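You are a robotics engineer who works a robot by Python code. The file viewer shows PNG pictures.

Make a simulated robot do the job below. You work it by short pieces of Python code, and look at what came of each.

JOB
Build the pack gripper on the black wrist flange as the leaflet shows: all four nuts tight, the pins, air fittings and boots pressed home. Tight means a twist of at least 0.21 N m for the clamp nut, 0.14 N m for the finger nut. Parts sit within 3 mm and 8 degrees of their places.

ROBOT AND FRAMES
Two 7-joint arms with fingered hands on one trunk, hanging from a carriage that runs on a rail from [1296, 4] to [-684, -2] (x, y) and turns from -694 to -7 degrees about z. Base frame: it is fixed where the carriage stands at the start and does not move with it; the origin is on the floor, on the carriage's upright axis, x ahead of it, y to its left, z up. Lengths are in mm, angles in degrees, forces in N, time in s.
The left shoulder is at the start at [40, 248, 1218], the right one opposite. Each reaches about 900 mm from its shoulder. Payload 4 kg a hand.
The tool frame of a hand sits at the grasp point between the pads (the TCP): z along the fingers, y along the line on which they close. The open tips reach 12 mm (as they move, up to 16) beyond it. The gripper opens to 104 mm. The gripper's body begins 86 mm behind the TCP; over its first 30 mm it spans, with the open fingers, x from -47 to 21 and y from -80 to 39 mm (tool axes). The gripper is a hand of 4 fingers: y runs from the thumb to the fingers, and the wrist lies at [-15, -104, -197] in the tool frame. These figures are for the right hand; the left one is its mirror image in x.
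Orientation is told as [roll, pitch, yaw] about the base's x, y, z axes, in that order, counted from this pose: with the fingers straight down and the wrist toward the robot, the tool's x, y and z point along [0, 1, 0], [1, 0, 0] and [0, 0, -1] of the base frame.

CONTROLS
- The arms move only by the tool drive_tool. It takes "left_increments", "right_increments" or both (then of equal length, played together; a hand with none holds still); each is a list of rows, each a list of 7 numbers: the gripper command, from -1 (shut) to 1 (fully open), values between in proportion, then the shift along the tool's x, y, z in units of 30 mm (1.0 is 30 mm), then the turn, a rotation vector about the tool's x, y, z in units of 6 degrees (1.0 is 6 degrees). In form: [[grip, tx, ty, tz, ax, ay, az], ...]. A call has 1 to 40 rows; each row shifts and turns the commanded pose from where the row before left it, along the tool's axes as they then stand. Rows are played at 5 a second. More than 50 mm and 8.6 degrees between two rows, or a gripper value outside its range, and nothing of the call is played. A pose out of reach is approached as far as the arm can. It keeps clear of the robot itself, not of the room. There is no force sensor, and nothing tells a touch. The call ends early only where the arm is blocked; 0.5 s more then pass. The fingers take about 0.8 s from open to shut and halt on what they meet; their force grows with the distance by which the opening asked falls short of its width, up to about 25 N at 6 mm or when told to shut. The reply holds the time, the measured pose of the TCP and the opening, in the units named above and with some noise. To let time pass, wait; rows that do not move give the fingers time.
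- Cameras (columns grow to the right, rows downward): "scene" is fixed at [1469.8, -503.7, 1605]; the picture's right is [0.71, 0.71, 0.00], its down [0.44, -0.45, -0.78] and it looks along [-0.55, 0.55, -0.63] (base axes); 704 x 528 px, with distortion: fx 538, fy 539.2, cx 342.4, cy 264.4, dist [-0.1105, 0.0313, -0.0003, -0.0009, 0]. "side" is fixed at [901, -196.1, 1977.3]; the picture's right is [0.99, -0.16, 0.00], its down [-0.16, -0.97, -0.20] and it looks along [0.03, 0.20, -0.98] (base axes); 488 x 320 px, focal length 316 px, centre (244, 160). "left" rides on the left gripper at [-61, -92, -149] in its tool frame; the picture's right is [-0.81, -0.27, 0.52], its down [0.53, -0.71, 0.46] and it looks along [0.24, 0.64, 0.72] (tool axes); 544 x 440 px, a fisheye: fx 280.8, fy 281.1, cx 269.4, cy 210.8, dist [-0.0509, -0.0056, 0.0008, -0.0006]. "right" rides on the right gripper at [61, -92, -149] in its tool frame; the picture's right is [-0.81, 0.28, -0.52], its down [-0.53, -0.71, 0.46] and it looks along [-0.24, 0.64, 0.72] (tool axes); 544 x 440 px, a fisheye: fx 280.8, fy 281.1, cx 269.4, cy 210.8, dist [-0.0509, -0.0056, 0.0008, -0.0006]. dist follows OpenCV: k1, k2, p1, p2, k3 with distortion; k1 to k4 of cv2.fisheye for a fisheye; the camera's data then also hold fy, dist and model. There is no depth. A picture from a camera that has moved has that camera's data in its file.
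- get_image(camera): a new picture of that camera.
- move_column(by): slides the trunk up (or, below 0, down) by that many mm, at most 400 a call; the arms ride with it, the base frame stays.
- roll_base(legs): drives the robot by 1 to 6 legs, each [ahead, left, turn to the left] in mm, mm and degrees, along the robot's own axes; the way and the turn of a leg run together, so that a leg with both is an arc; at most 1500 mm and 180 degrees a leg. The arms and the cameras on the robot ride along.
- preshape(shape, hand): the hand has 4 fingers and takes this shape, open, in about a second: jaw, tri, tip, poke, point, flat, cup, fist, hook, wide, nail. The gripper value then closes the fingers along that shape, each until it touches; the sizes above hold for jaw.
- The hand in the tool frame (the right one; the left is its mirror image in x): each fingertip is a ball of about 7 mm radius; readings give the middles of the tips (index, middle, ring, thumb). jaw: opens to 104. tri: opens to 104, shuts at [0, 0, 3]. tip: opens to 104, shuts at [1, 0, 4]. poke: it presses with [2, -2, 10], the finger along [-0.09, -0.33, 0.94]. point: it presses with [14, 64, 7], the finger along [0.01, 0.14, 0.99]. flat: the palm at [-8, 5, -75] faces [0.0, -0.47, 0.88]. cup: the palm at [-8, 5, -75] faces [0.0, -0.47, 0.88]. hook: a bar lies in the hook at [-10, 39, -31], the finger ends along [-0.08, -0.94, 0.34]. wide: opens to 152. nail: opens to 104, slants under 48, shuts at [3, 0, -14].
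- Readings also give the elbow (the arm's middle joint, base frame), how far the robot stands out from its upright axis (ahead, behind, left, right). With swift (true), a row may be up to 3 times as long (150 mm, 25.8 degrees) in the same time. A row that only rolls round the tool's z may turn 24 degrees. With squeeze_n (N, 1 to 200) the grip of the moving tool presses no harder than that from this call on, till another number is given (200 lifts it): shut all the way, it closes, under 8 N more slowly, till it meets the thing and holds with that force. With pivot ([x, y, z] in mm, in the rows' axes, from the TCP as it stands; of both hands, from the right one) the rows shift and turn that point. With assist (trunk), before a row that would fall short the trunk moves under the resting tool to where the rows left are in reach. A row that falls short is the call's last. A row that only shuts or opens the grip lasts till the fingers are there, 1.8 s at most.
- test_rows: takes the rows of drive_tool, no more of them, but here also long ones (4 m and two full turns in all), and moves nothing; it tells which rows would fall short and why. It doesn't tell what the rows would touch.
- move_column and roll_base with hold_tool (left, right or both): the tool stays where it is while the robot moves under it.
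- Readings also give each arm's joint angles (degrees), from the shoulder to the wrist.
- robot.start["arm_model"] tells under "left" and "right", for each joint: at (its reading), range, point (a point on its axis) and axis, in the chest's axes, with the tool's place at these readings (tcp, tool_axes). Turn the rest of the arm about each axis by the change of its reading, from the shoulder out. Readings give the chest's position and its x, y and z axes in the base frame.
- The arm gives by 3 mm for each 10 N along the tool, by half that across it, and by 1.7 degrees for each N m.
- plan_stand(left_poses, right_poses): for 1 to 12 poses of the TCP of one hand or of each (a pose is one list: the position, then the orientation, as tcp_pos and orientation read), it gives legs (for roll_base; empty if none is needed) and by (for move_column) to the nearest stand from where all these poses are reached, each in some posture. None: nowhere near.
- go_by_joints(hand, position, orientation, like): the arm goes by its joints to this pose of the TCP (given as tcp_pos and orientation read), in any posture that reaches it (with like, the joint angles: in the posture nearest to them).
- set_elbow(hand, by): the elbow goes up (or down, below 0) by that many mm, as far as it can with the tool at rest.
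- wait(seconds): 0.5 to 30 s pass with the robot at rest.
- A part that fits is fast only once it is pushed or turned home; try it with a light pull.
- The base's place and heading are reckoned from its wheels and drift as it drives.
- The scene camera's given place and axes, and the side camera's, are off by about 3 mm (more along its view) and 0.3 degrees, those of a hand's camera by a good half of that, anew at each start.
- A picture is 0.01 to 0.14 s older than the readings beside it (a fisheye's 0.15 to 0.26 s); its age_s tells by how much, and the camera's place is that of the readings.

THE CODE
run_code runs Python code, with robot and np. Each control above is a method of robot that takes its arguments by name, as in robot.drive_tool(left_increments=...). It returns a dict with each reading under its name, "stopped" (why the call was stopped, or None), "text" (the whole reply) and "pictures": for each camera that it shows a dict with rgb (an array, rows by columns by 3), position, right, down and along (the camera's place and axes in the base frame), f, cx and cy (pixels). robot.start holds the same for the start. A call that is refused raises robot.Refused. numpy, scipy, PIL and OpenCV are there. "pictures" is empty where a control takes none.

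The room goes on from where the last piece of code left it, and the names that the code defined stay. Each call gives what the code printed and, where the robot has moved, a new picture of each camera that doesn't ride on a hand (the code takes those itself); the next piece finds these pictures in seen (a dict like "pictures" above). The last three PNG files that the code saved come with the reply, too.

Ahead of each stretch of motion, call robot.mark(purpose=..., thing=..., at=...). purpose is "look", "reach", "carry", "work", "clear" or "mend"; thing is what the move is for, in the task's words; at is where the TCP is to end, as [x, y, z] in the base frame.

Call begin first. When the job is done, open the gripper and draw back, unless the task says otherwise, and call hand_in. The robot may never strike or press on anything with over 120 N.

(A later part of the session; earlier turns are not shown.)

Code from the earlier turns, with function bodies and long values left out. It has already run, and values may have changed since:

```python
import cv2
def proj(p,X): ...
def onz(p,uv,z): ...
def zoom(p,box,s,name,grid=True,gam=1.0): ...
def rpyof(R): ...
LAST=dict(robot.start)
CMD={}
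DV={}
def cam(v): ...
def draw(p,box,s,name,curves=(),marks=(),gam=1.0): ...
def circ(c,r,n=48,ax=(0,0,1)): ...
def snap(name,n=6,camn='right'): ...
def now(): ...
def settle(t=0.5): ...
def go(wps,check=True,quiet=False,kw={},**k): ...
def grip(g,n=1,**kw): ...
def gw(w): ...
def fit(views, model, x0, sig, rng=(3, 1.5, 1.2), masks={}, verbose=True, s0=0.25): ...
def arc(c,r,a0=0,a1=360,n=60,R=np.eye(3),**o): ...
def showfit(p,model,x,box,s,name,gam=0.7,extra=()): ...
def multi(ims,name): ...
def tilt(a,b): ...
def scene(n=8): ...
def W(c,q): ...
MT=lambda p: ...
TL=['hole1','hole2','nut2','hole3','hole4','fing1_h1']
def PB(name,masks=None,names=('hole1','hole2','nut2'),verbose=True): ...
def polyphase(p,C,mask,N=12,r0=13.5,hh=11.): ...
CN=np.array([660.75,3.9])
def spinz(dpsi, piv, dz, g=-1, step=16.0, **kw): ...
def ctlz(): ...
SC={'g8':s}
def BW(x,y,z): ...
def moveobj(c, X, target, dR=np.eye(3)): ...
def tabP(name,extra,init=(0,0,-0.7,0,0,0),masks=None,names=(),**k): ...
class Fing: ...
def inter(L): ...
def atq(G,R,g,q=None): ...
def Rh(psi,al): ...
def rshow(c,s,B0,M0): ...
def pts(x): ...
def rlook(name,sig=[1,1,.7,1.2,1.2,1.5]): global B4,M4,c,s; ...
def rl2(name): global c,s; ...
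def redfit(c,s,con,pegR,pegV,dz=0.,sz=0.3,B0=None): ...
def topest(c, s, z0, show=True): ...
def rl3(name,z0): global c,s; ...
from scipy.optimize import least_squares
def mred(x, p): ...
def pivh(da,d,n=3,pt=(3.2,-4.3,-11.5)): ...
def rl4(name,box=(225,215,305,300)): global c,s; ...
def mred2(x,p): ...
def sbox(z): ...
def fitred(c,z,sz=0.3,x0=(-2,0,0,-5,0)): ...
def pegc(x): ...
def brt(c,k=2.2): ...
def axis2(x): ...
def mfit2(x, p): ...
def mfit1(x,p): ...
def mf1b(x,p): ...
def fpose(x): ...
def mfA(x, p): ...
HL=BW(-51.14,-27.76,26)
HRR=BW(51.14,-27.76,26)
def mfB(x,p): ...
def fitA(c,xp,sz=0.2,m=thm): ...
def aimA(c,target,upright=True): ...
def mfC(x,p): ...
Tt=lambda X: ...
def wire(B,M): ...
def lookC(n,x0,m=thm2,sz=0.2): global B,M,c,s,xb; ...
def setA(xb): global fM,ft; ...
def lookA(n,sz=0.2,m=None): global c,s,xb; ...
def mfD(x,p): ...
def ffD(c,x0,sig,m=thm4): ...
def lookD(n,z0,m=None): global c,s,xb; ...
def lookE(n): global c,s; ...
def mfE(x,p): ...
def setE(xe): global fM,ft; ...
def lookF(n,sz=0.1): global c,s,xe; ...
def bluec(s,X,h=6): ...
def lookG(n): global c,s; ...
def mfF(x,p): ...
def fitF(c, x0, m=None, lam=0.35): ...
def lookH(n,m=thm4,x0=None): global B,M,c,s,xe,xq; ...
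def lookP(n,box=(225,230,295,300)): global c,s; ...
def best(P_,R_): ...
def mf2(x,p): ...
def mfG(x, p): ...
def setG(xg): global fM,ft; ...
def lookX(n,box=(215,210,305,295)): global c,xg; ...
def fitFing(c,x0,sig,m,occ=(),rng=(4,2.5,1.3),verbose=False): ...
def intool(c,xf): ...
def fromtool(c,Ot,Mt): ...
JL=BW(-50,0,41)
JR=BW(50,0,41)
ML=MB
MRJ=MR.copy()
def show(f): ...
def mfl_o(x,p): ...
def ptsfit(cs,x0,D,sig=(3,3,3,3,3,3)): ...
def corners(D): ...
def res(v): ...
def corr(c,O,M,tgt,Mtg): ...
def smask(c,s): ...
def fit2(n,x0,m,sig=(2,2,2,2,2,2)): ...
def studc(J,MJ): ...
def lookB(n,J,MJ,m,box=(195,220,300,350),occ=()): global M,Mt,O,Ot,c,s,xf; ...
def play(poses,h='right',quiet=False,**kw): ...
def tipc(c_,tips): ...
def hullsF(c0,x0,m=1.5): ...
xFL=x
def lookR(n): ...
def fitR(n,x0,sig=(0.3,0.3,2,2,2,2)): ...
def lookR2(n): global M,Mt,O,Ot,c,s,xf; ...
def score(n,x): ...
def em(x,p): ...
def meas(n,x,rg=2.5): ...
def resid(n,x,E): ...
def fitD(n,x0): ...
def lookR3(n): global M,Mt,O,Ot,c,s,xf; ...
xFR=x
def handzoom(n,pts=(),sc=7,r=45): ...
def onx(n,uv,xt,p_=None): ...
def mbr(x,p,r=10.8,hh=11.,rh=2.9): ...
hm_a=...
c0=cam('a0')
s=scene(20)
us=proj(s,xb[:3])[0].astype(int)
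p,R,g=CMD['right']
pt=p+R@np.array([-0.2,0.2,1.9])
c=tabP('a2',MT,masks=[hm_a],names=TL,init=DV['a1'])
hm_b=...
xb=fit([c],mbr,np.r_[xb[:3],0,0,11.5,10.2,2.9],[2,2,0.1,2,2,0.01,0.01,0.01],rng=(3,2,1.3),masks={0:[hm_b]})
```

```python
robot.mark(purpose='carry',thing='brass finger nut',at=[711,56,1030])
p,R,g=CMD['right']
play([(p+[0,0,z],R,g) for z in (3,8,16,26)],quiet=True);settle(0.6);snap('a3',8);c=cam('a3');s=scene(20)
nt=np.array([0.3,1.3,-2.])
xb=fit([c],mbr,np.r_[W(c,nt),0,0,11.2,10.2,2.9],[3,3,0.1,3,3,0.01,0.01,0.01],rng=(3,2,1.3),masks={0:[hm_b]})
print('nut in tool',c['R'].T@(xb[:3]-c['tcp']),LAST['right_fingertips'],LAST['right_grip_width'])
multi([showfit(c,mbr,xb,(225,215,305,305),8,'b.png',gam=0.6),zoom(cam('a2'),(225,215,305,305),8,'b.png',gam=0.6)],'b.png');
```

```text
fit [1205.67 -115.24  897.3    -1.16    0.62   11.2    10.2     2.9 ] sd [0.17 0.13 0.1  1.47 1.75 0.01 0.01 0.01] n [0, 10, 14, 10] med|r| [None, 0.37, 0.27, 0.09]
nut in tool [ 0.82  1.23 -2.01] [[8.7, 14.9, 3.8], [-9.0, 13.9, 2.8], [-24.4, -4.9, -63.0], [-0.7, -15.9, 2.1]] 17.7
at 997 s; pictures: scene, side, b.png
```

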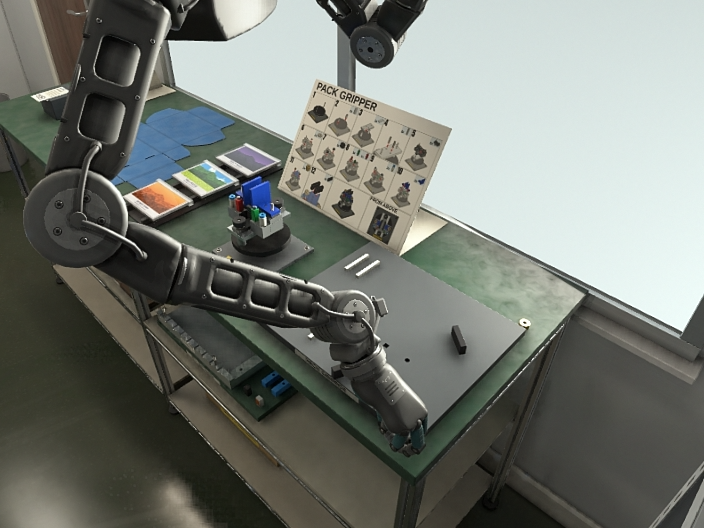

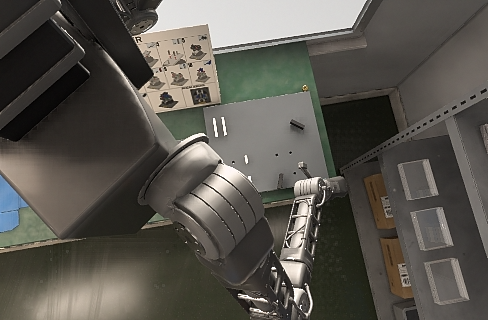

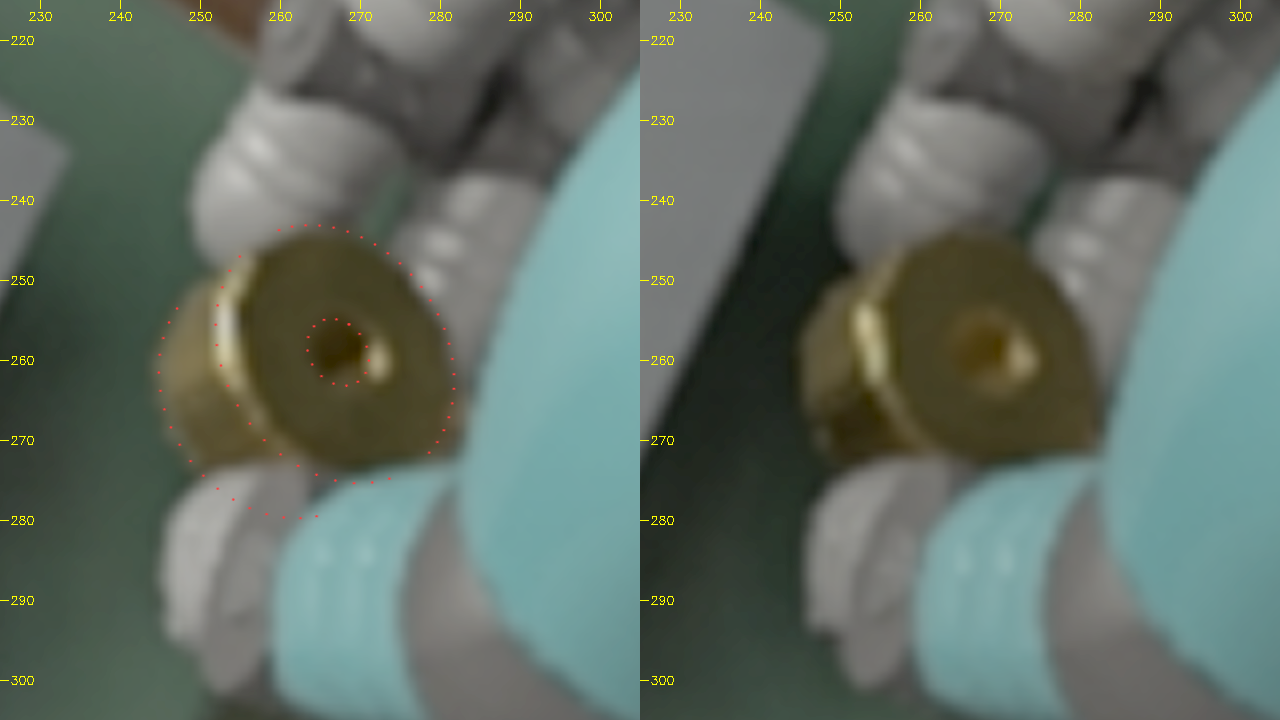

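```python
p,R,g=CMD['right'];nt=c['R'].T@(xb[:3]-c['tcp'])
Rt=Rh(114,0);T=JR+[0,0,23.6+6+12]-Rt@nt+[0,0,0.5];print(T)
go([(np.array([1160,-95,935.]),Rh(10,0),g),(np.array([1000,-30,985.]),Rh(52,0),g),(np.array([830,35,1050.]),Rh(100,0),g),(T+[35,0,22],Rt,g),(T,Rt,g)],v=32,w=7);settle(0.9)
snap('a4',8);s=scene(30);SC['a4']=s;c=cam('a4');us=proj(s,T)[0].astype(int)
multi([zoom(c,(120,140,380,400),3,'b.png',gam=0.7),draw(s,(us[0]-35,us[1]-35,us[0]+35,us[1]+35),11,'b.png',[q[0] for q in mbr(np.r_[W(c,nt),0,0],s)],gam=0.7)],'b.png');
```

```text
[ 712.11   55.27 1031.57]
t 1001.8 tcp [ 713.     57.26 1032.69] rpy [ -0.06   0.3  114.03] err [0.88 1.99 1.11] [-0.25 -0.17  0.03] w 17.7 q [-10.2, 38.1, -79.4, 127.5, -7.6, -51.9, 6.5] Lelb [714.3, 365.9, 1283.3] chest z 1539.9
  tips [[8.7, 14.9, 3.8], [-9.0, 13.6, 3.0], [-24.9, -5.6, -63.0], [-0.7, -15.9, 2.1]]
at 1003 s; pictures: scene, side, b.png
```

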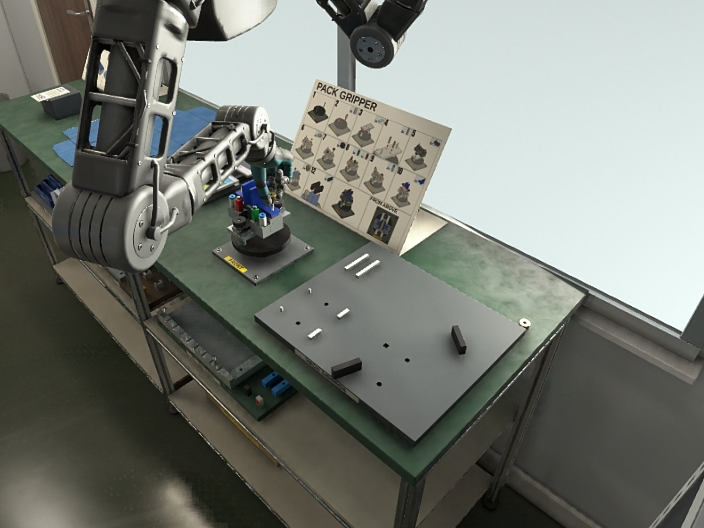

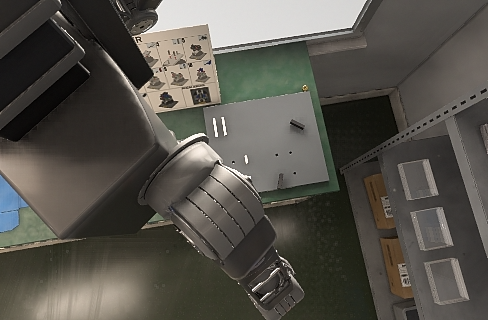

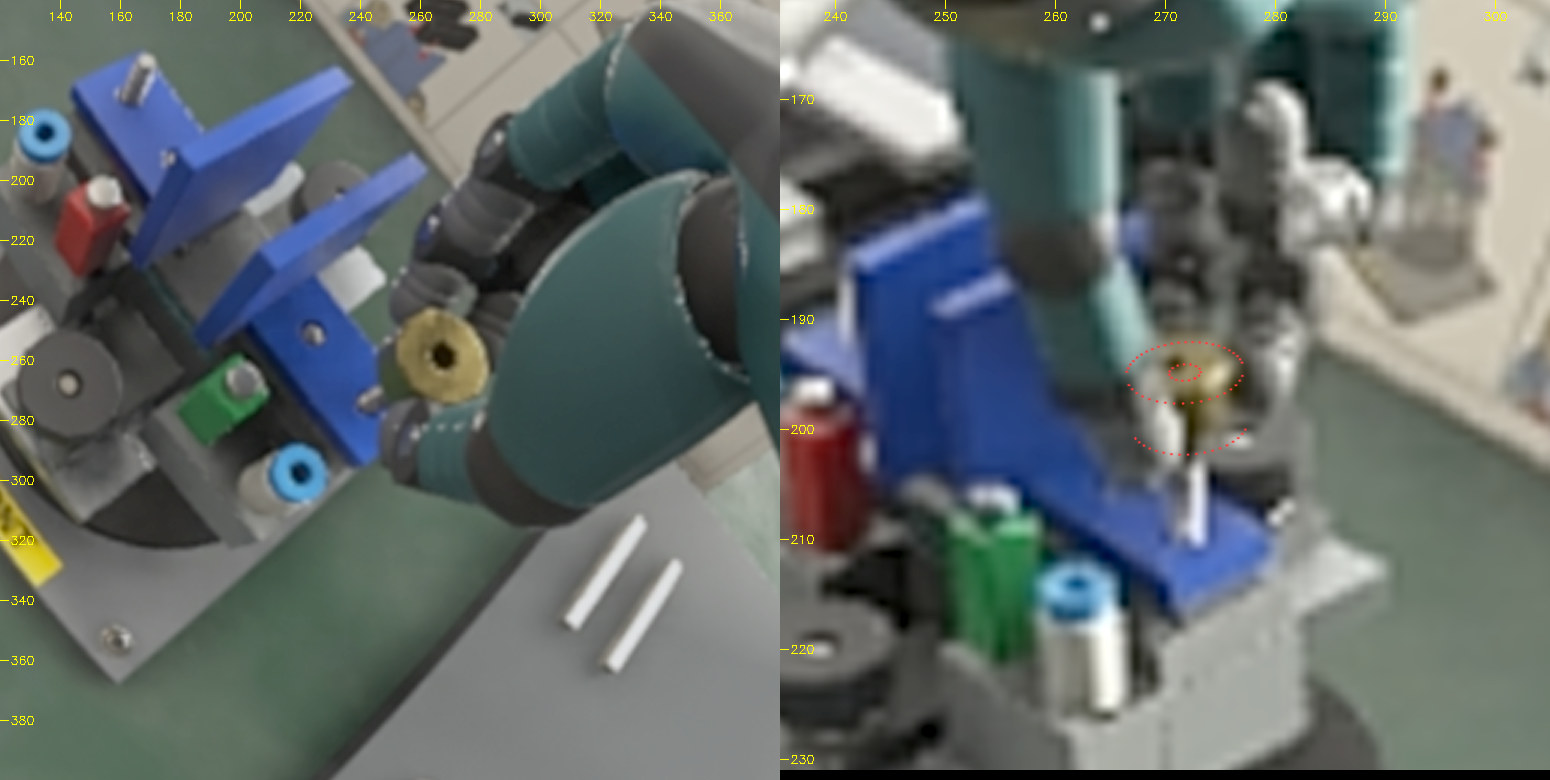

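```python
hm_n=[(243,275),(249,250),(247,228),(258,205),(280,175),(330,145),(544,170),(544,440),(440,440),(300,318),(270,308),(245,297)]
def partmasks(c0):
    L=hullsF(c0,xFL,2)+hullsF(c0,xFR,2)
    for C,r,z0,z1 in ((BW(-27,-27.8,0),8,976,1012),(BW(27,-27.8,0),8,976,1012),(BW(-51.1,-27.8,0),8.5,976,1004),(BW(51.1,-27.8,0),8.5,976,1004)):
        L.append([tuple(u) for u in cv2.convexHull(proj(c0,np.r_[circ(np.r_[C[:2],z0],r,12),circ(np.r_[C[:2],z1],r,12)]).astype(np.float32))[:,0]])
    return L
def PB2(n,m=hm_n,verbose=True):
    if n not in DV: DV[n]=np.array([1.3,-1.0,-0.9,0,0,0])
    c0=cam(n);return PB(n,masks=[m]+partmasks(c0),names=(),verbose=verbose)
c=PB2('a4')
ex=studc(JL+[0,0,0],ML)[:1]+[(circ(JL+[0,0,7.8],2.9,16),(255,255,0)),(circ(JR+[0,0,7.8],2.9,16),(255,255,0)),(circ(JR+[0,0,23.6],2.5,16),(0,255,255)),(circ(JR+MRJ@[22,0,7.5],2.5,16),(0,255,255)),(circ(np.r_[HRR[:2],1002.5],7,24),(0,255,0)),(circ(np.r_[HL[:2],1002.5],7,24),(0,255,0)),(circ(np.r_[CN,976.3],13.4,30),(0,255,0))]
draw(c,(115,150,295,330),6,'b.png',[q[0] for q in Fing(xFL)(xFL,c)]+[q[0] for q in Fing(xFR)(xFR,c)]+ex,gam=0.7)
multi([zoom(c,(235,230,295,290),12,'a.png',gam=0.6),zoom(s,(260,187,284,211),30,'a.png',gam=0.7)],'a.png');
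```

```text
a4 dv [-1.74 -0.41 -1.8  -0.02  0.16  0.03] sd [0.14 0.16 0.31] edges 256 0.18 pts {} tcp [ 711.58   56.82 1030.87] rpy [  0.1    0.26 114.03]
at 1003 s; pictures: b.png, a.png
```

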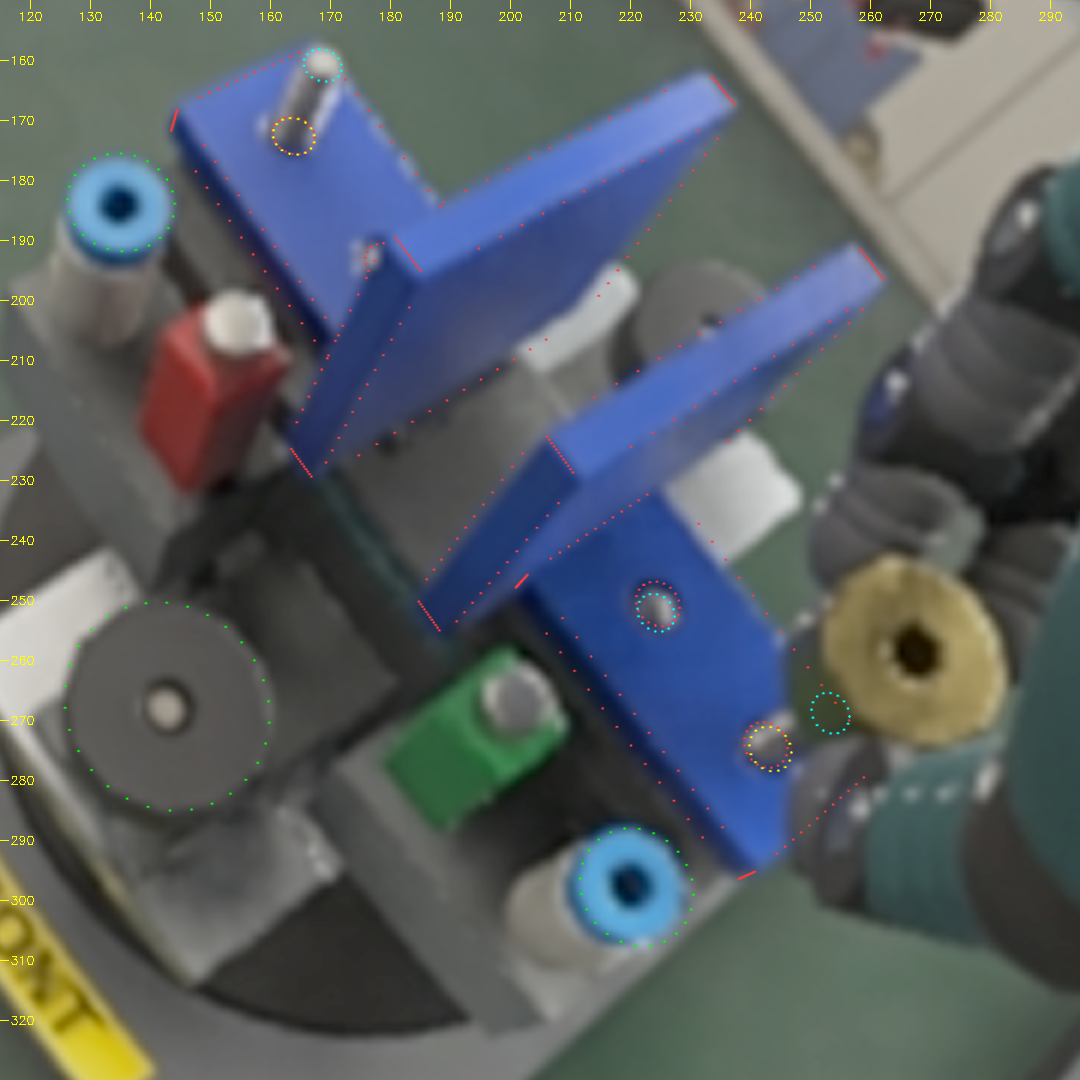

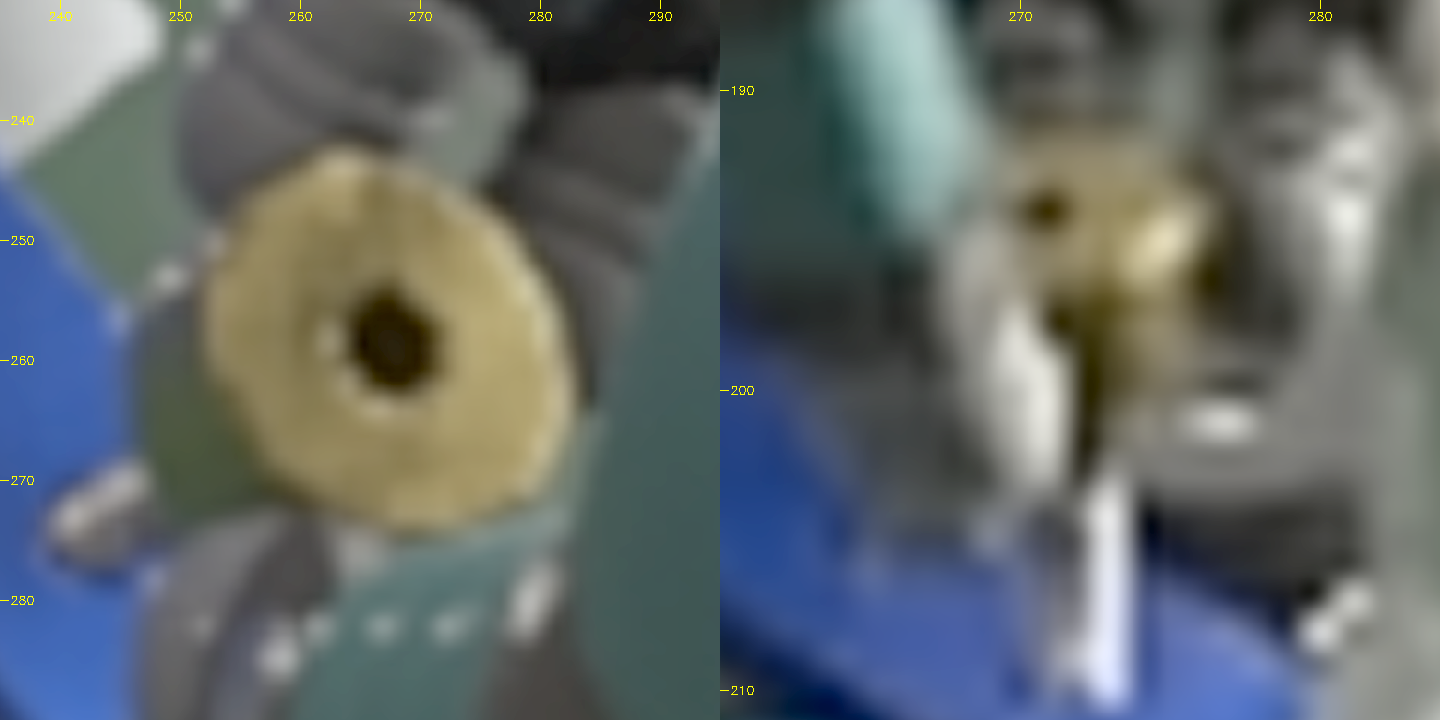

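```python
def tri2(views):
    X=np.array(onz(views[0][0],views[0][1],1030.))
    r=least_squares(lambda X:np.concatenate([(proj(p_,X)[0]-uv)*w_ for p_,uv,w_ in views]),X);return r.x,r.fun
X,f_=tri2([(c,(267.3,258.4),1),(s,(270.9,193.9),1)]);print(X-JR,f_,c['R'].T@(X-c['tcp']))
def mbt(x,p,r=11.0,hh=10.5,rh=2.8):
    t=np.array(x[:3]);M=tilt(x[3],x[4]);n=M[:,2];v=M.T@(p['position']-t);az=np.degrees(np.arctan2(v[1],v[0]))
    if len(x)>5: r,hh,rh=x[5:8]
    if 'tcp' not in p: return [arc(t,2.6,0,360,12,M,pol=1,thr=3)]
    return [arc(t,r,az+75,az+285,36,M,thr=3),arc(t-hh*n,r,az-65,az+20,12,M,thr=2),arc(t,rh,0,360,20,M,pol=1,thr=3),arc(t,r,az-70,az+70,24,M,pol=-1,thr=2)]
hm_c=[(256,272),(262,273),(268,276),(282,270),(286,250),(330,145),(544,170),(544,440),(440,440),(300,318),(270,308),(243,297),(243,275)]
xb=fit([c,s],mbt,np.r_[X,0,0,11,10.5,2.8],[1,1,1,4,4,1,1,1],rng=(2,1.3),masks={0:[hm_c]})
print(xb[:3]-JR,'nut in tool',c['R'].T@(xb[:3]-c['tcp']))
multi([showfit(c,mbt,xb,(235,230,295,290),12,'b.png',gam=0.6),draw(s,(260,187,284,211),30,'a.png',[q[0] for q in mbr(xb,s)]+[(circ(JR+[0,0,23.6],2.5,16),(0,255,255))],gam=0.7)],'b.png');
```

```text
[-1.02  0.29 43.78] [ 0.2  -0.13 -0.49  0.58] [ 1.78  0.27 -4.39]
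fit [ 709.91   56.22 1035.75   -0.85   -4.45   10.85   11.05    3.02] sd [0.09 0.35 0.45 1.18 1.19 0.11 0.44 0.1 ] n [36, 9, 20, 23, 11] med|r| [0.19, 0.15, 0.14, 0.4, 0.19]
[-0.96  0.15 44.27] nut in tool [ 1.78  0.12 -4.88]
at 1003 s; pictures: a.png, b.png
```

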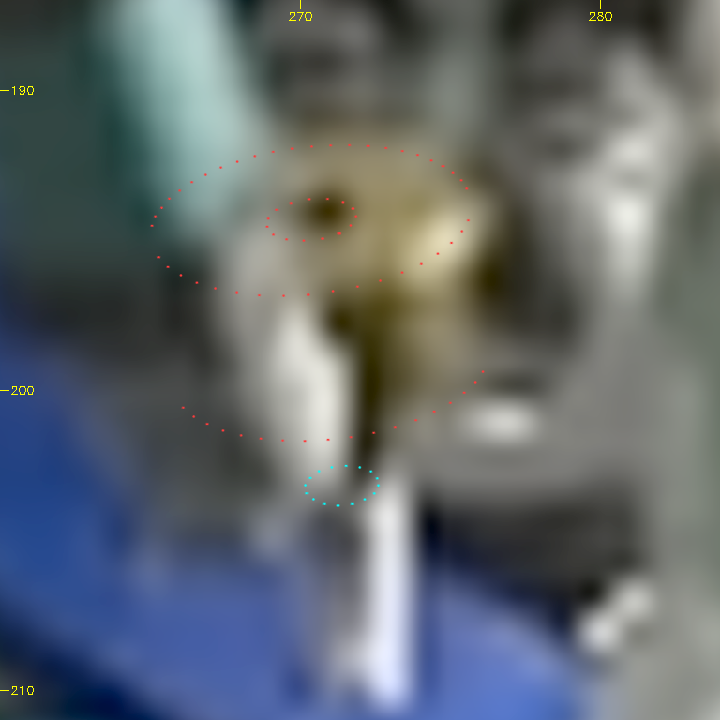

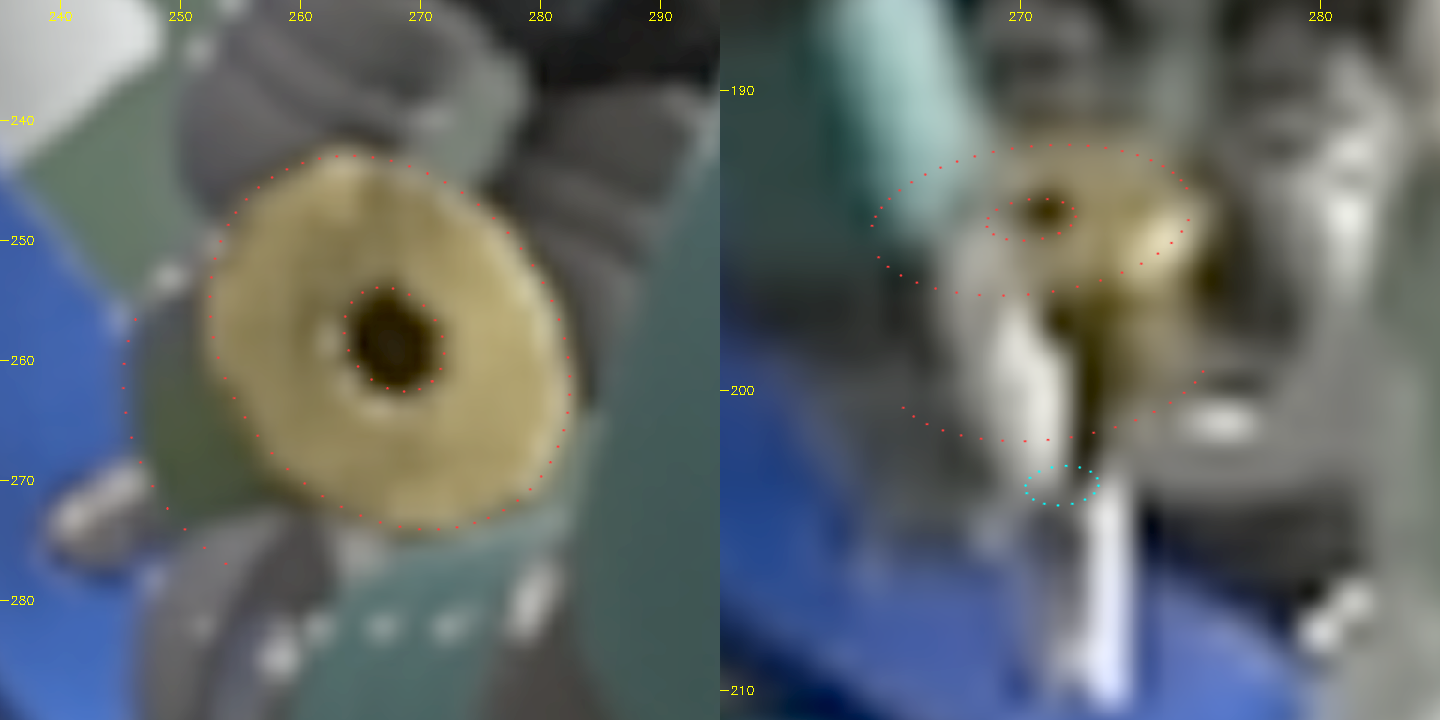

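```python
nt=np.array([1.6,0.4,-4.4]);Mn=tilt(-0.5,-3.5);Mnt=c['R'].T@Mn
Xb=W(c,nt)-12.5*Mn[:,2];print(Xb-JR)
p,R,g=CMD['right']
P1=corr(c,Xb,Mn,JR+[0,0,23.6+2.5],np.eye(3));print(P1[0]-p,rpyof(P1[1]))
go([P1],v=3,w=2,quiet=True,ease=False);settle(0.8)
def lookN(n,J,m=hm_n,mc=hm_c):
    global c,s,xb,Xb,Mn
    snap(n,8);s=scene(30);SC[n]=s;c=PB2(n,m)
    x0=np.r_[W(c,nt),0,0,10.85,11.05,3.0]
    xb=fit([c],mbt,x0,[1,1,0.05,4,4,0.2,0.01,0.2],rng=(2.5,1.5,1.3),masks={0:[mc]},verbose=False);Mn=tilt(xb[3],xb[4]);Xb=xb[:3]-12.5*Mn[:,2]
    print('top',xb[:3]-J,'tilt',xb[3:5],'bottom',Xb-J,'in tool',c['R'].T@(xb[:3]-c['tcp']),'read-ctl',now()[0]-ctlz(),np.array(LAST['right_fingertips'])[[0,1,3]].tolist(),LAST['right_grip_width'])
    us=proj(s,J+[0,0,28])[0].astype(int);ex=[(circ(J+[0,0,23.6],2.5,16),(0,255,255)),(circ(J+[0,0,7.3],2.9,16),(255,255,0))]
    multi([showfit(c,mbt,xb,(228,228,298,298),10,'b.png',gam=0.6,extra=ex),draw(s,(us[0]-14,us[1]-14,us[0]+14,us[1]+14),25,'b.png',[q[0] for q in mbr(xb,s)]+ex,gam=0.7)],'b.png')
lookN('a5',JR)
```

```text
[-0.15  0.37 31.31]
[ 0.64 -0.44 -5.28] [  3.    -1.88 113.95]
a5 dv [-0.53  1.16 -1.41 -0.01  0.21  0.01] sd [0.12 0.16 0.28] edges 273 0.23 pts {} tcp [ 712.52   56.76 1025.29] rpy [  3.37  -1.69 114.01]
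top [ 0.56  0.42 38.31] tilt [-0.4   1.35] bottom [ 0.26  0.34 25.82] in tool [ 1.37  0.34 -4.42] read-ctl [-0.2  -0.29  0.22] [[8.7, 14.9, 3.8], [-9.0, 13.6, 3.0], [-0.7, -15.9, 2.1]] 17.7
at 1004 s; pictures: scene, side, b.png
```

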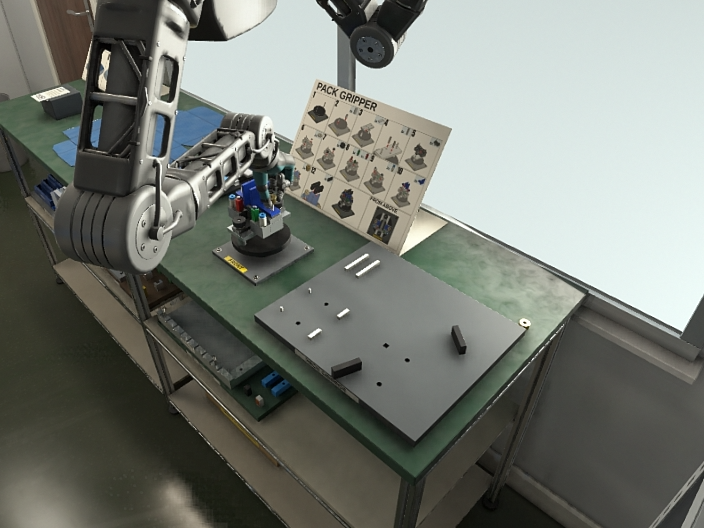

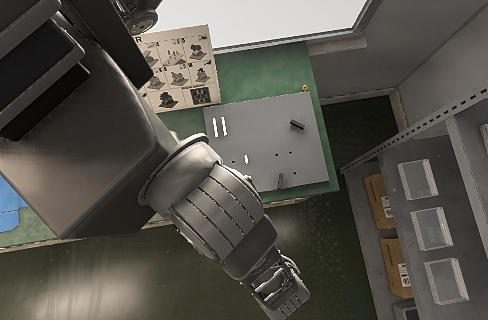

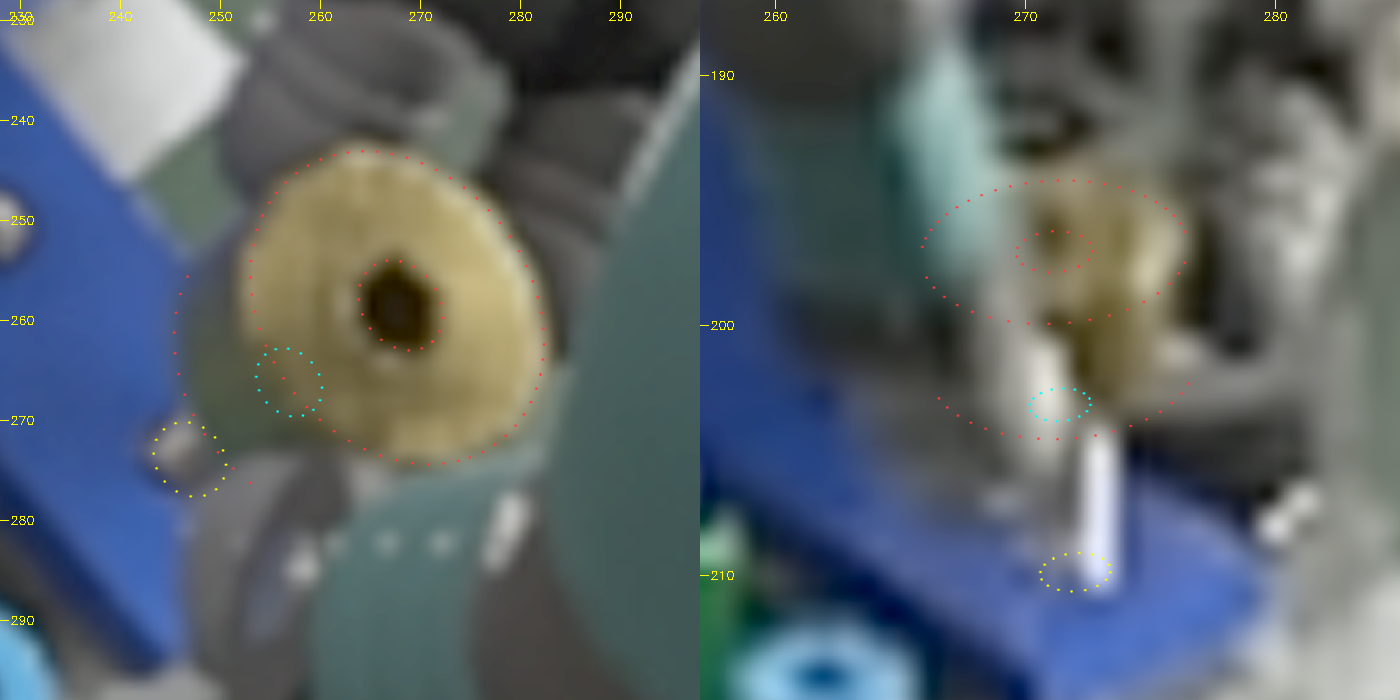

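```python
p,R,g=CMD['right']
play([(p+[-0.2,-0.2,-z],R,g) for z in (2,4,6)],quiet=True);settle(0.6);lookN('a6',JR)
```

```text
a6 dv [-0.43  0.91 -0.71  0.01  0.19  0.01] sd [0.12 0.15 0.28] edges 268 0.22 pts {} tcp [ 712.29   56.81 1019.47] rpy [  3.32  -1.74 113.99]
top [ 0.13 -0.55 32.49] tilt [ 5.59 -1.74] bottom [ 0.51  0.66 20.05] in tool [ 1.97 -0.51 -4.4 ] read-ctl [-0.34  0.   -0.27] [[9.3, 14.6, 3.6], [-9.3, 11.3, 1.8], [-0.7, -13.2, 2.4]] 15.3
at 1006 s; pictures: scene, side, b.png
```

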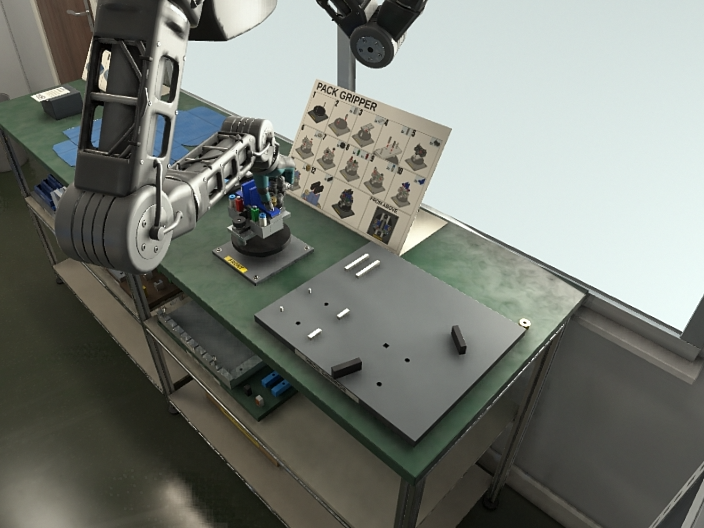

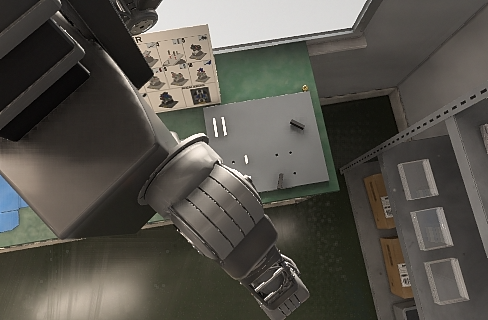

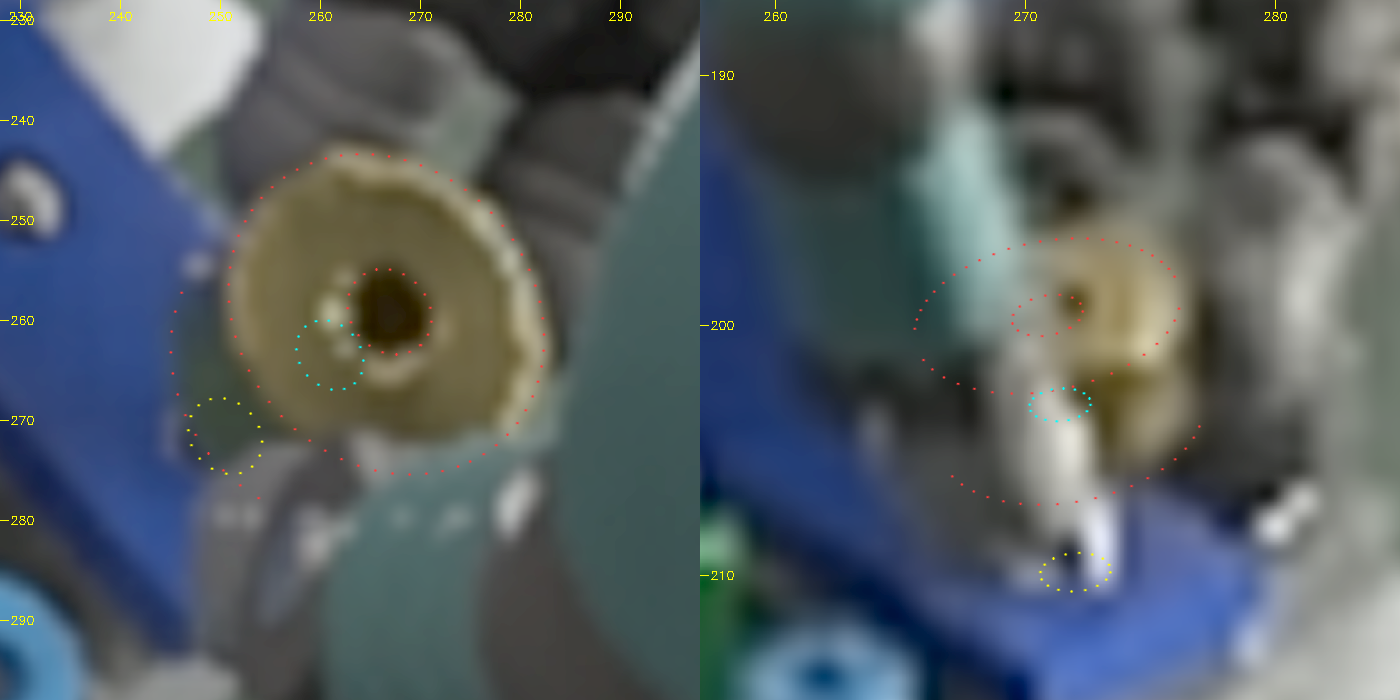

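```python
p,R,g=CMD['right']
Xm=W(c,np.array([1.2,0,2.]));dR=Rh(114,0)@c['R'].T
pn,Rn=moveobj(c,Xm,np.r_[JR[:2]+[0.0,0.2],Xm[2]-5],dR);P1=(p+pn-c['tcp'],dR@R,g);print(P1[0]-p,Xm-JR)
go([P1],v=2.0,w=2,quiet=True,ease=False);settle(0.7);lookN('a7',JR)
```

```text
[-0.33 -0.05 -4.93] [ 0.2   0.26 26.07]
a7 dv [-1.67  0.68 -2.08  0.01  0.18 -0.04] sd [0.12 0.15 0.29] edges 251 0.22 pts {} tcp [ 712.25   57.   1014.64] rpy [ -0.    -0.29 114.09]
top [-0.54  0.   27.56] tilt [ 4.44 -5.34] bottom [ 0.63  0.97 15.15] in tool [ 2.13 -0.04 -4.4 ] read-ctl [0.94 0.74 0.94] [[8.9, 13.8, 3.7], [-8.7, 13.5, 3.6], [0.2, -14.1, 3.0]] 15.4
at 1008 s; pictures: scene, side, b.png
```

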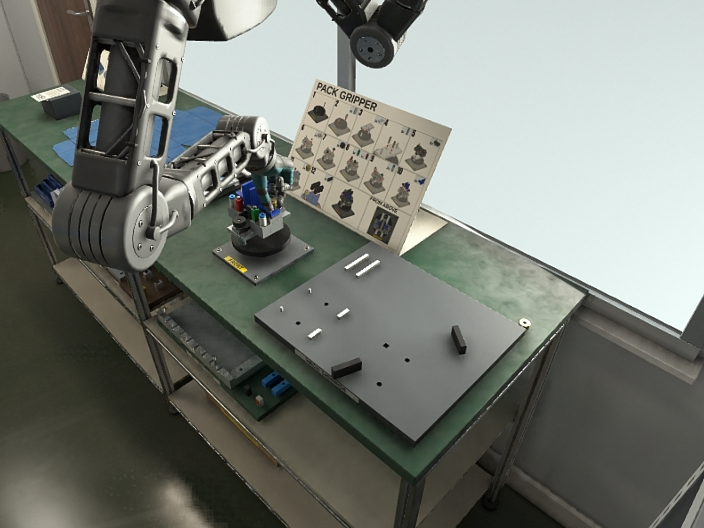

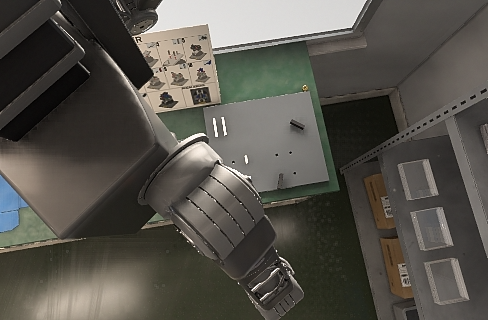

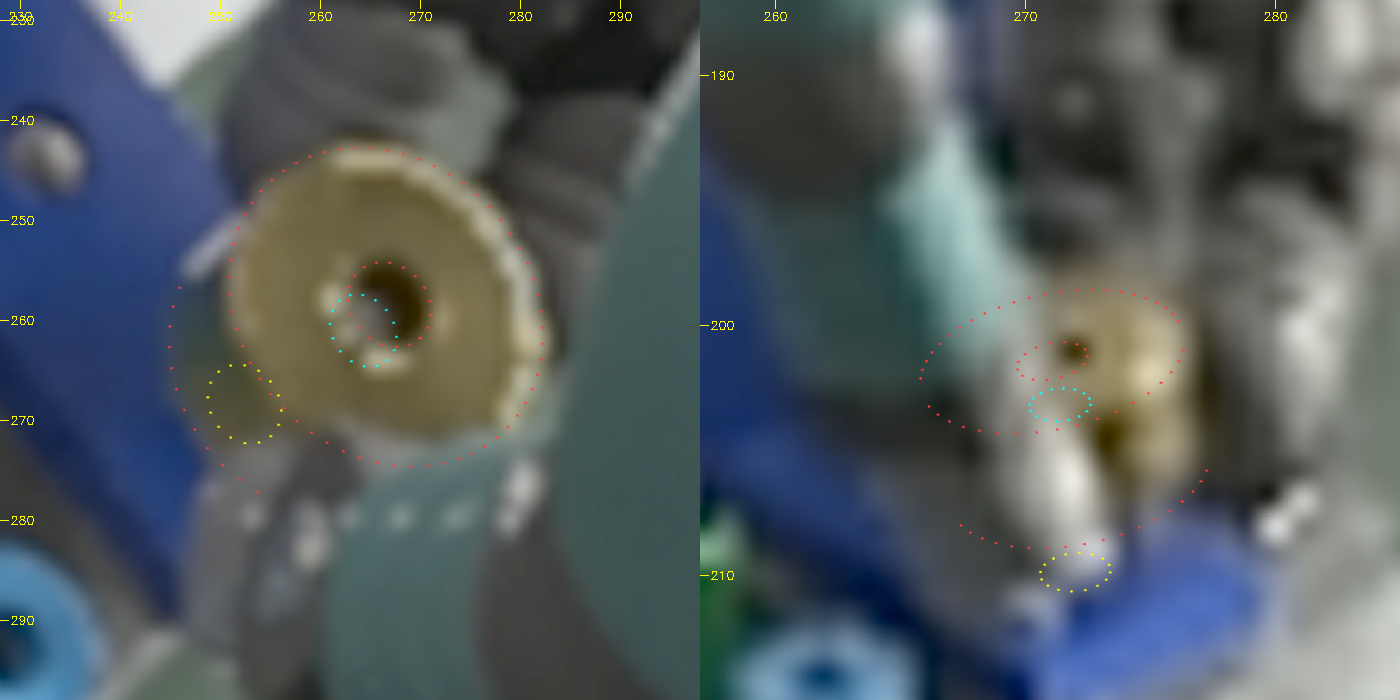

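```python
def mtop(x,p,r=10.85,rh=3.0):
    t=np.array(x[:3]);M=tilt(x[3],x[4]);v=M.T@(p['position']-t);az=np.degrees(np.arctan2(v[1],v[0]))
    return [arc(t-0.4*M[:,2],r,az+75,az+285,40,M,thr=3),arc(t-0.4*M[:,2],r,az-70,az+70,24,M,pol=-1,thr=2)]
def lookT(n,J,z0=None,m=hm_n,mc=hm_c,box=(228,228,298,298),show=True):
    global c,s,xb
    snap(n,8);s=scene(30);SC[n]=s;c=PB2(n,m,verbose=False)
    z0=W(c,nt)[2] if z0 is None else z0
    xb=fit([c],mtop,np.r_[J[:2],z0,0,0],[0.15,0.15,3,1.5,1.5],rng=(3,2,1.3),masks={0:[mc]},verbose=False)
    print(n,'psi %.1f'%(rpyof(c['R'])[2]%360),'tcp',c['tcp'],'top',xb[:3]-np.r_[J[:2],0],'tilt',xb[3:5],'in tool',c['R'].T@(xb[:3]-c['tcp']),'read-ctl',now()[0]-ctlz(),np.array(LAST['right_fingertips'])[[0,1,3]].tolist(),LAST['right_grip_width'])
    us=proj(s,J+[0,0,22])[0].astype(int);ex=[(circ(J+[0,0,23.6],2.5,16),(0,255,255)),(circ(J+[0,0,7.3],2.9,16),(255,255,0))]
    if show: multi([showfit(c,mtop,xb,box,700/(box[3]-box[1]),'b.png',gam=0.6,extra=ex),draw(s,(us[0]-18,us[1]-18,us[0]+18,us[1]+17),20,'b.png',[circ(xb[:3],10.85,24)]+ex,gam=0.7)],'b.png')
p,R,g=CMD['right']
play([(p+[0,0,-z],R,g) for z in (2,4)],quiet=True);settle(0.6);lookT('a8',JR)
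```

```text
a8 psi 114.1 tcp [ 711.97   57.62 1012.48] top [  -0.1     0.04 1019.75] tilt [-0.33 -0.05] in tool [ 1.68 -0.86 -7.28] read-ctl [-0.26  1.74  1.15] [[9.1, 13.5, 4.0], [-9.2, 12.4, 2.2], [0.3, -14.6, 4.0]] 14.1
at 1009 s; pictures: scene, side, b.png
```

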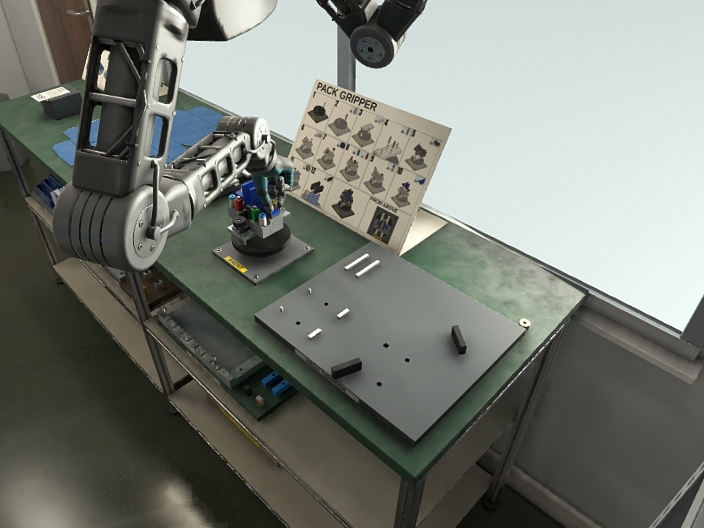

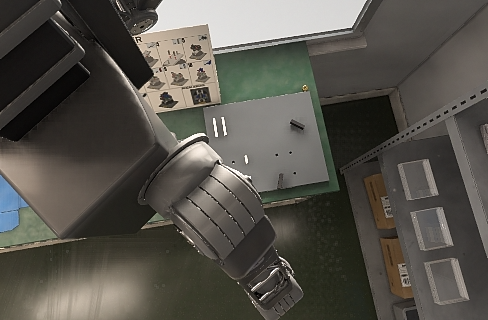

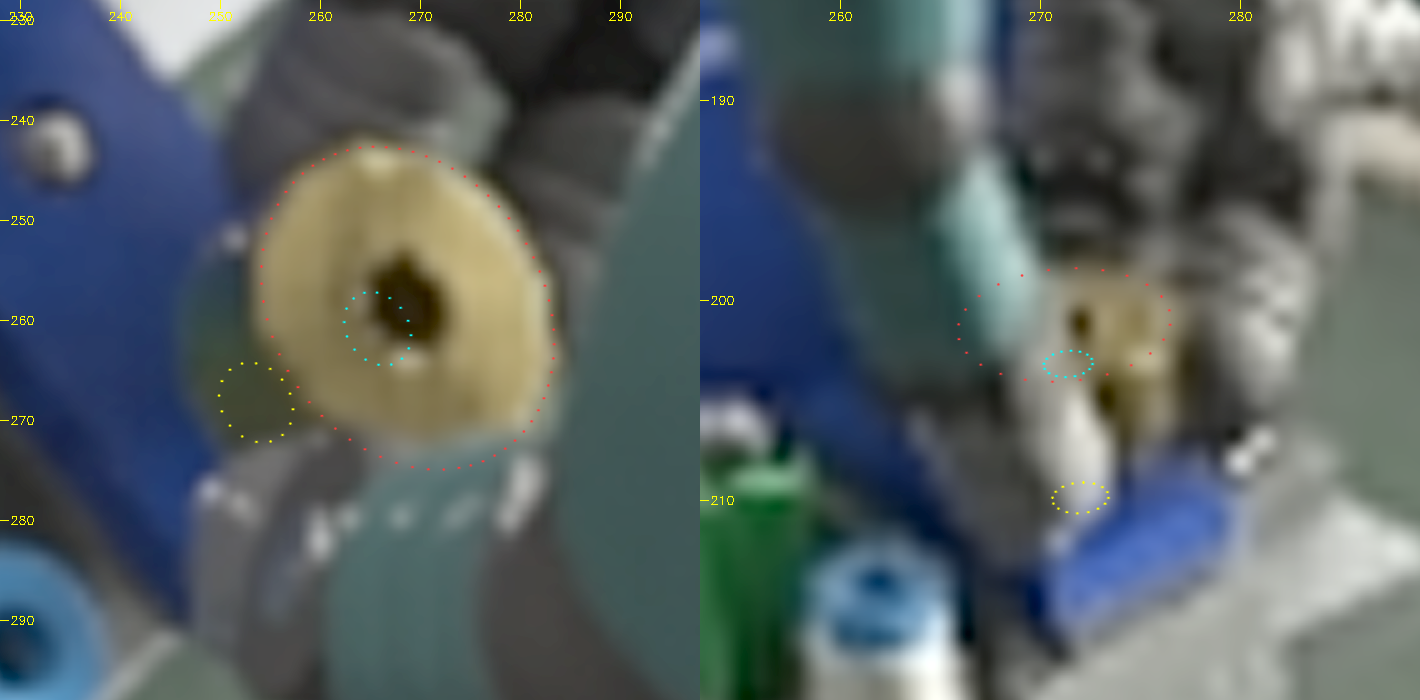

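```python
robot.mark(purpose='work',thing='brass finger nut',at=[711,56,1012])
print('phase',polyphase(c,xb[:3]-[0,0,0.4],hm_c,r0=10.85,hh=11.))
PVn=np.array([1.68,-0.86])+[-0.5,1.6]
spinz(-58,PVn,0,g=CMD['right'][2],step=12.);settle(0.7);lookT('a9',JR,z0=1019.6)
print('phase',polyphase(c,xb[:3]-[0,0,0.4],hm_c,r0=10.85,hh=11.))
draw(c,(100,130,380,400),3.2,'a.png',[q[0] for q in Fing(xFR)(xFR,c)],gam=0.7);
```

```text
phase (np.float64(4.7), np.float64(0.091))
a9 psi 55.8 tcp [ 712.04   56.05 1011.71] top [   0.02   -0.03 1019.36] tilt [-0.97 -0.96] in tool [ 0.93 -0.63 -7.66] read-ctl [-0.81  0.41  0.45] [[9.1, 13.5, 4.0], [-8.0, 12.6, 2.3], [-0.2, -15.0, 3.3]] 14.4
phase (np.float64(21.1), np.float64(0.075))
at 1011 s; pictures: scene, side, b.png, a.png
```

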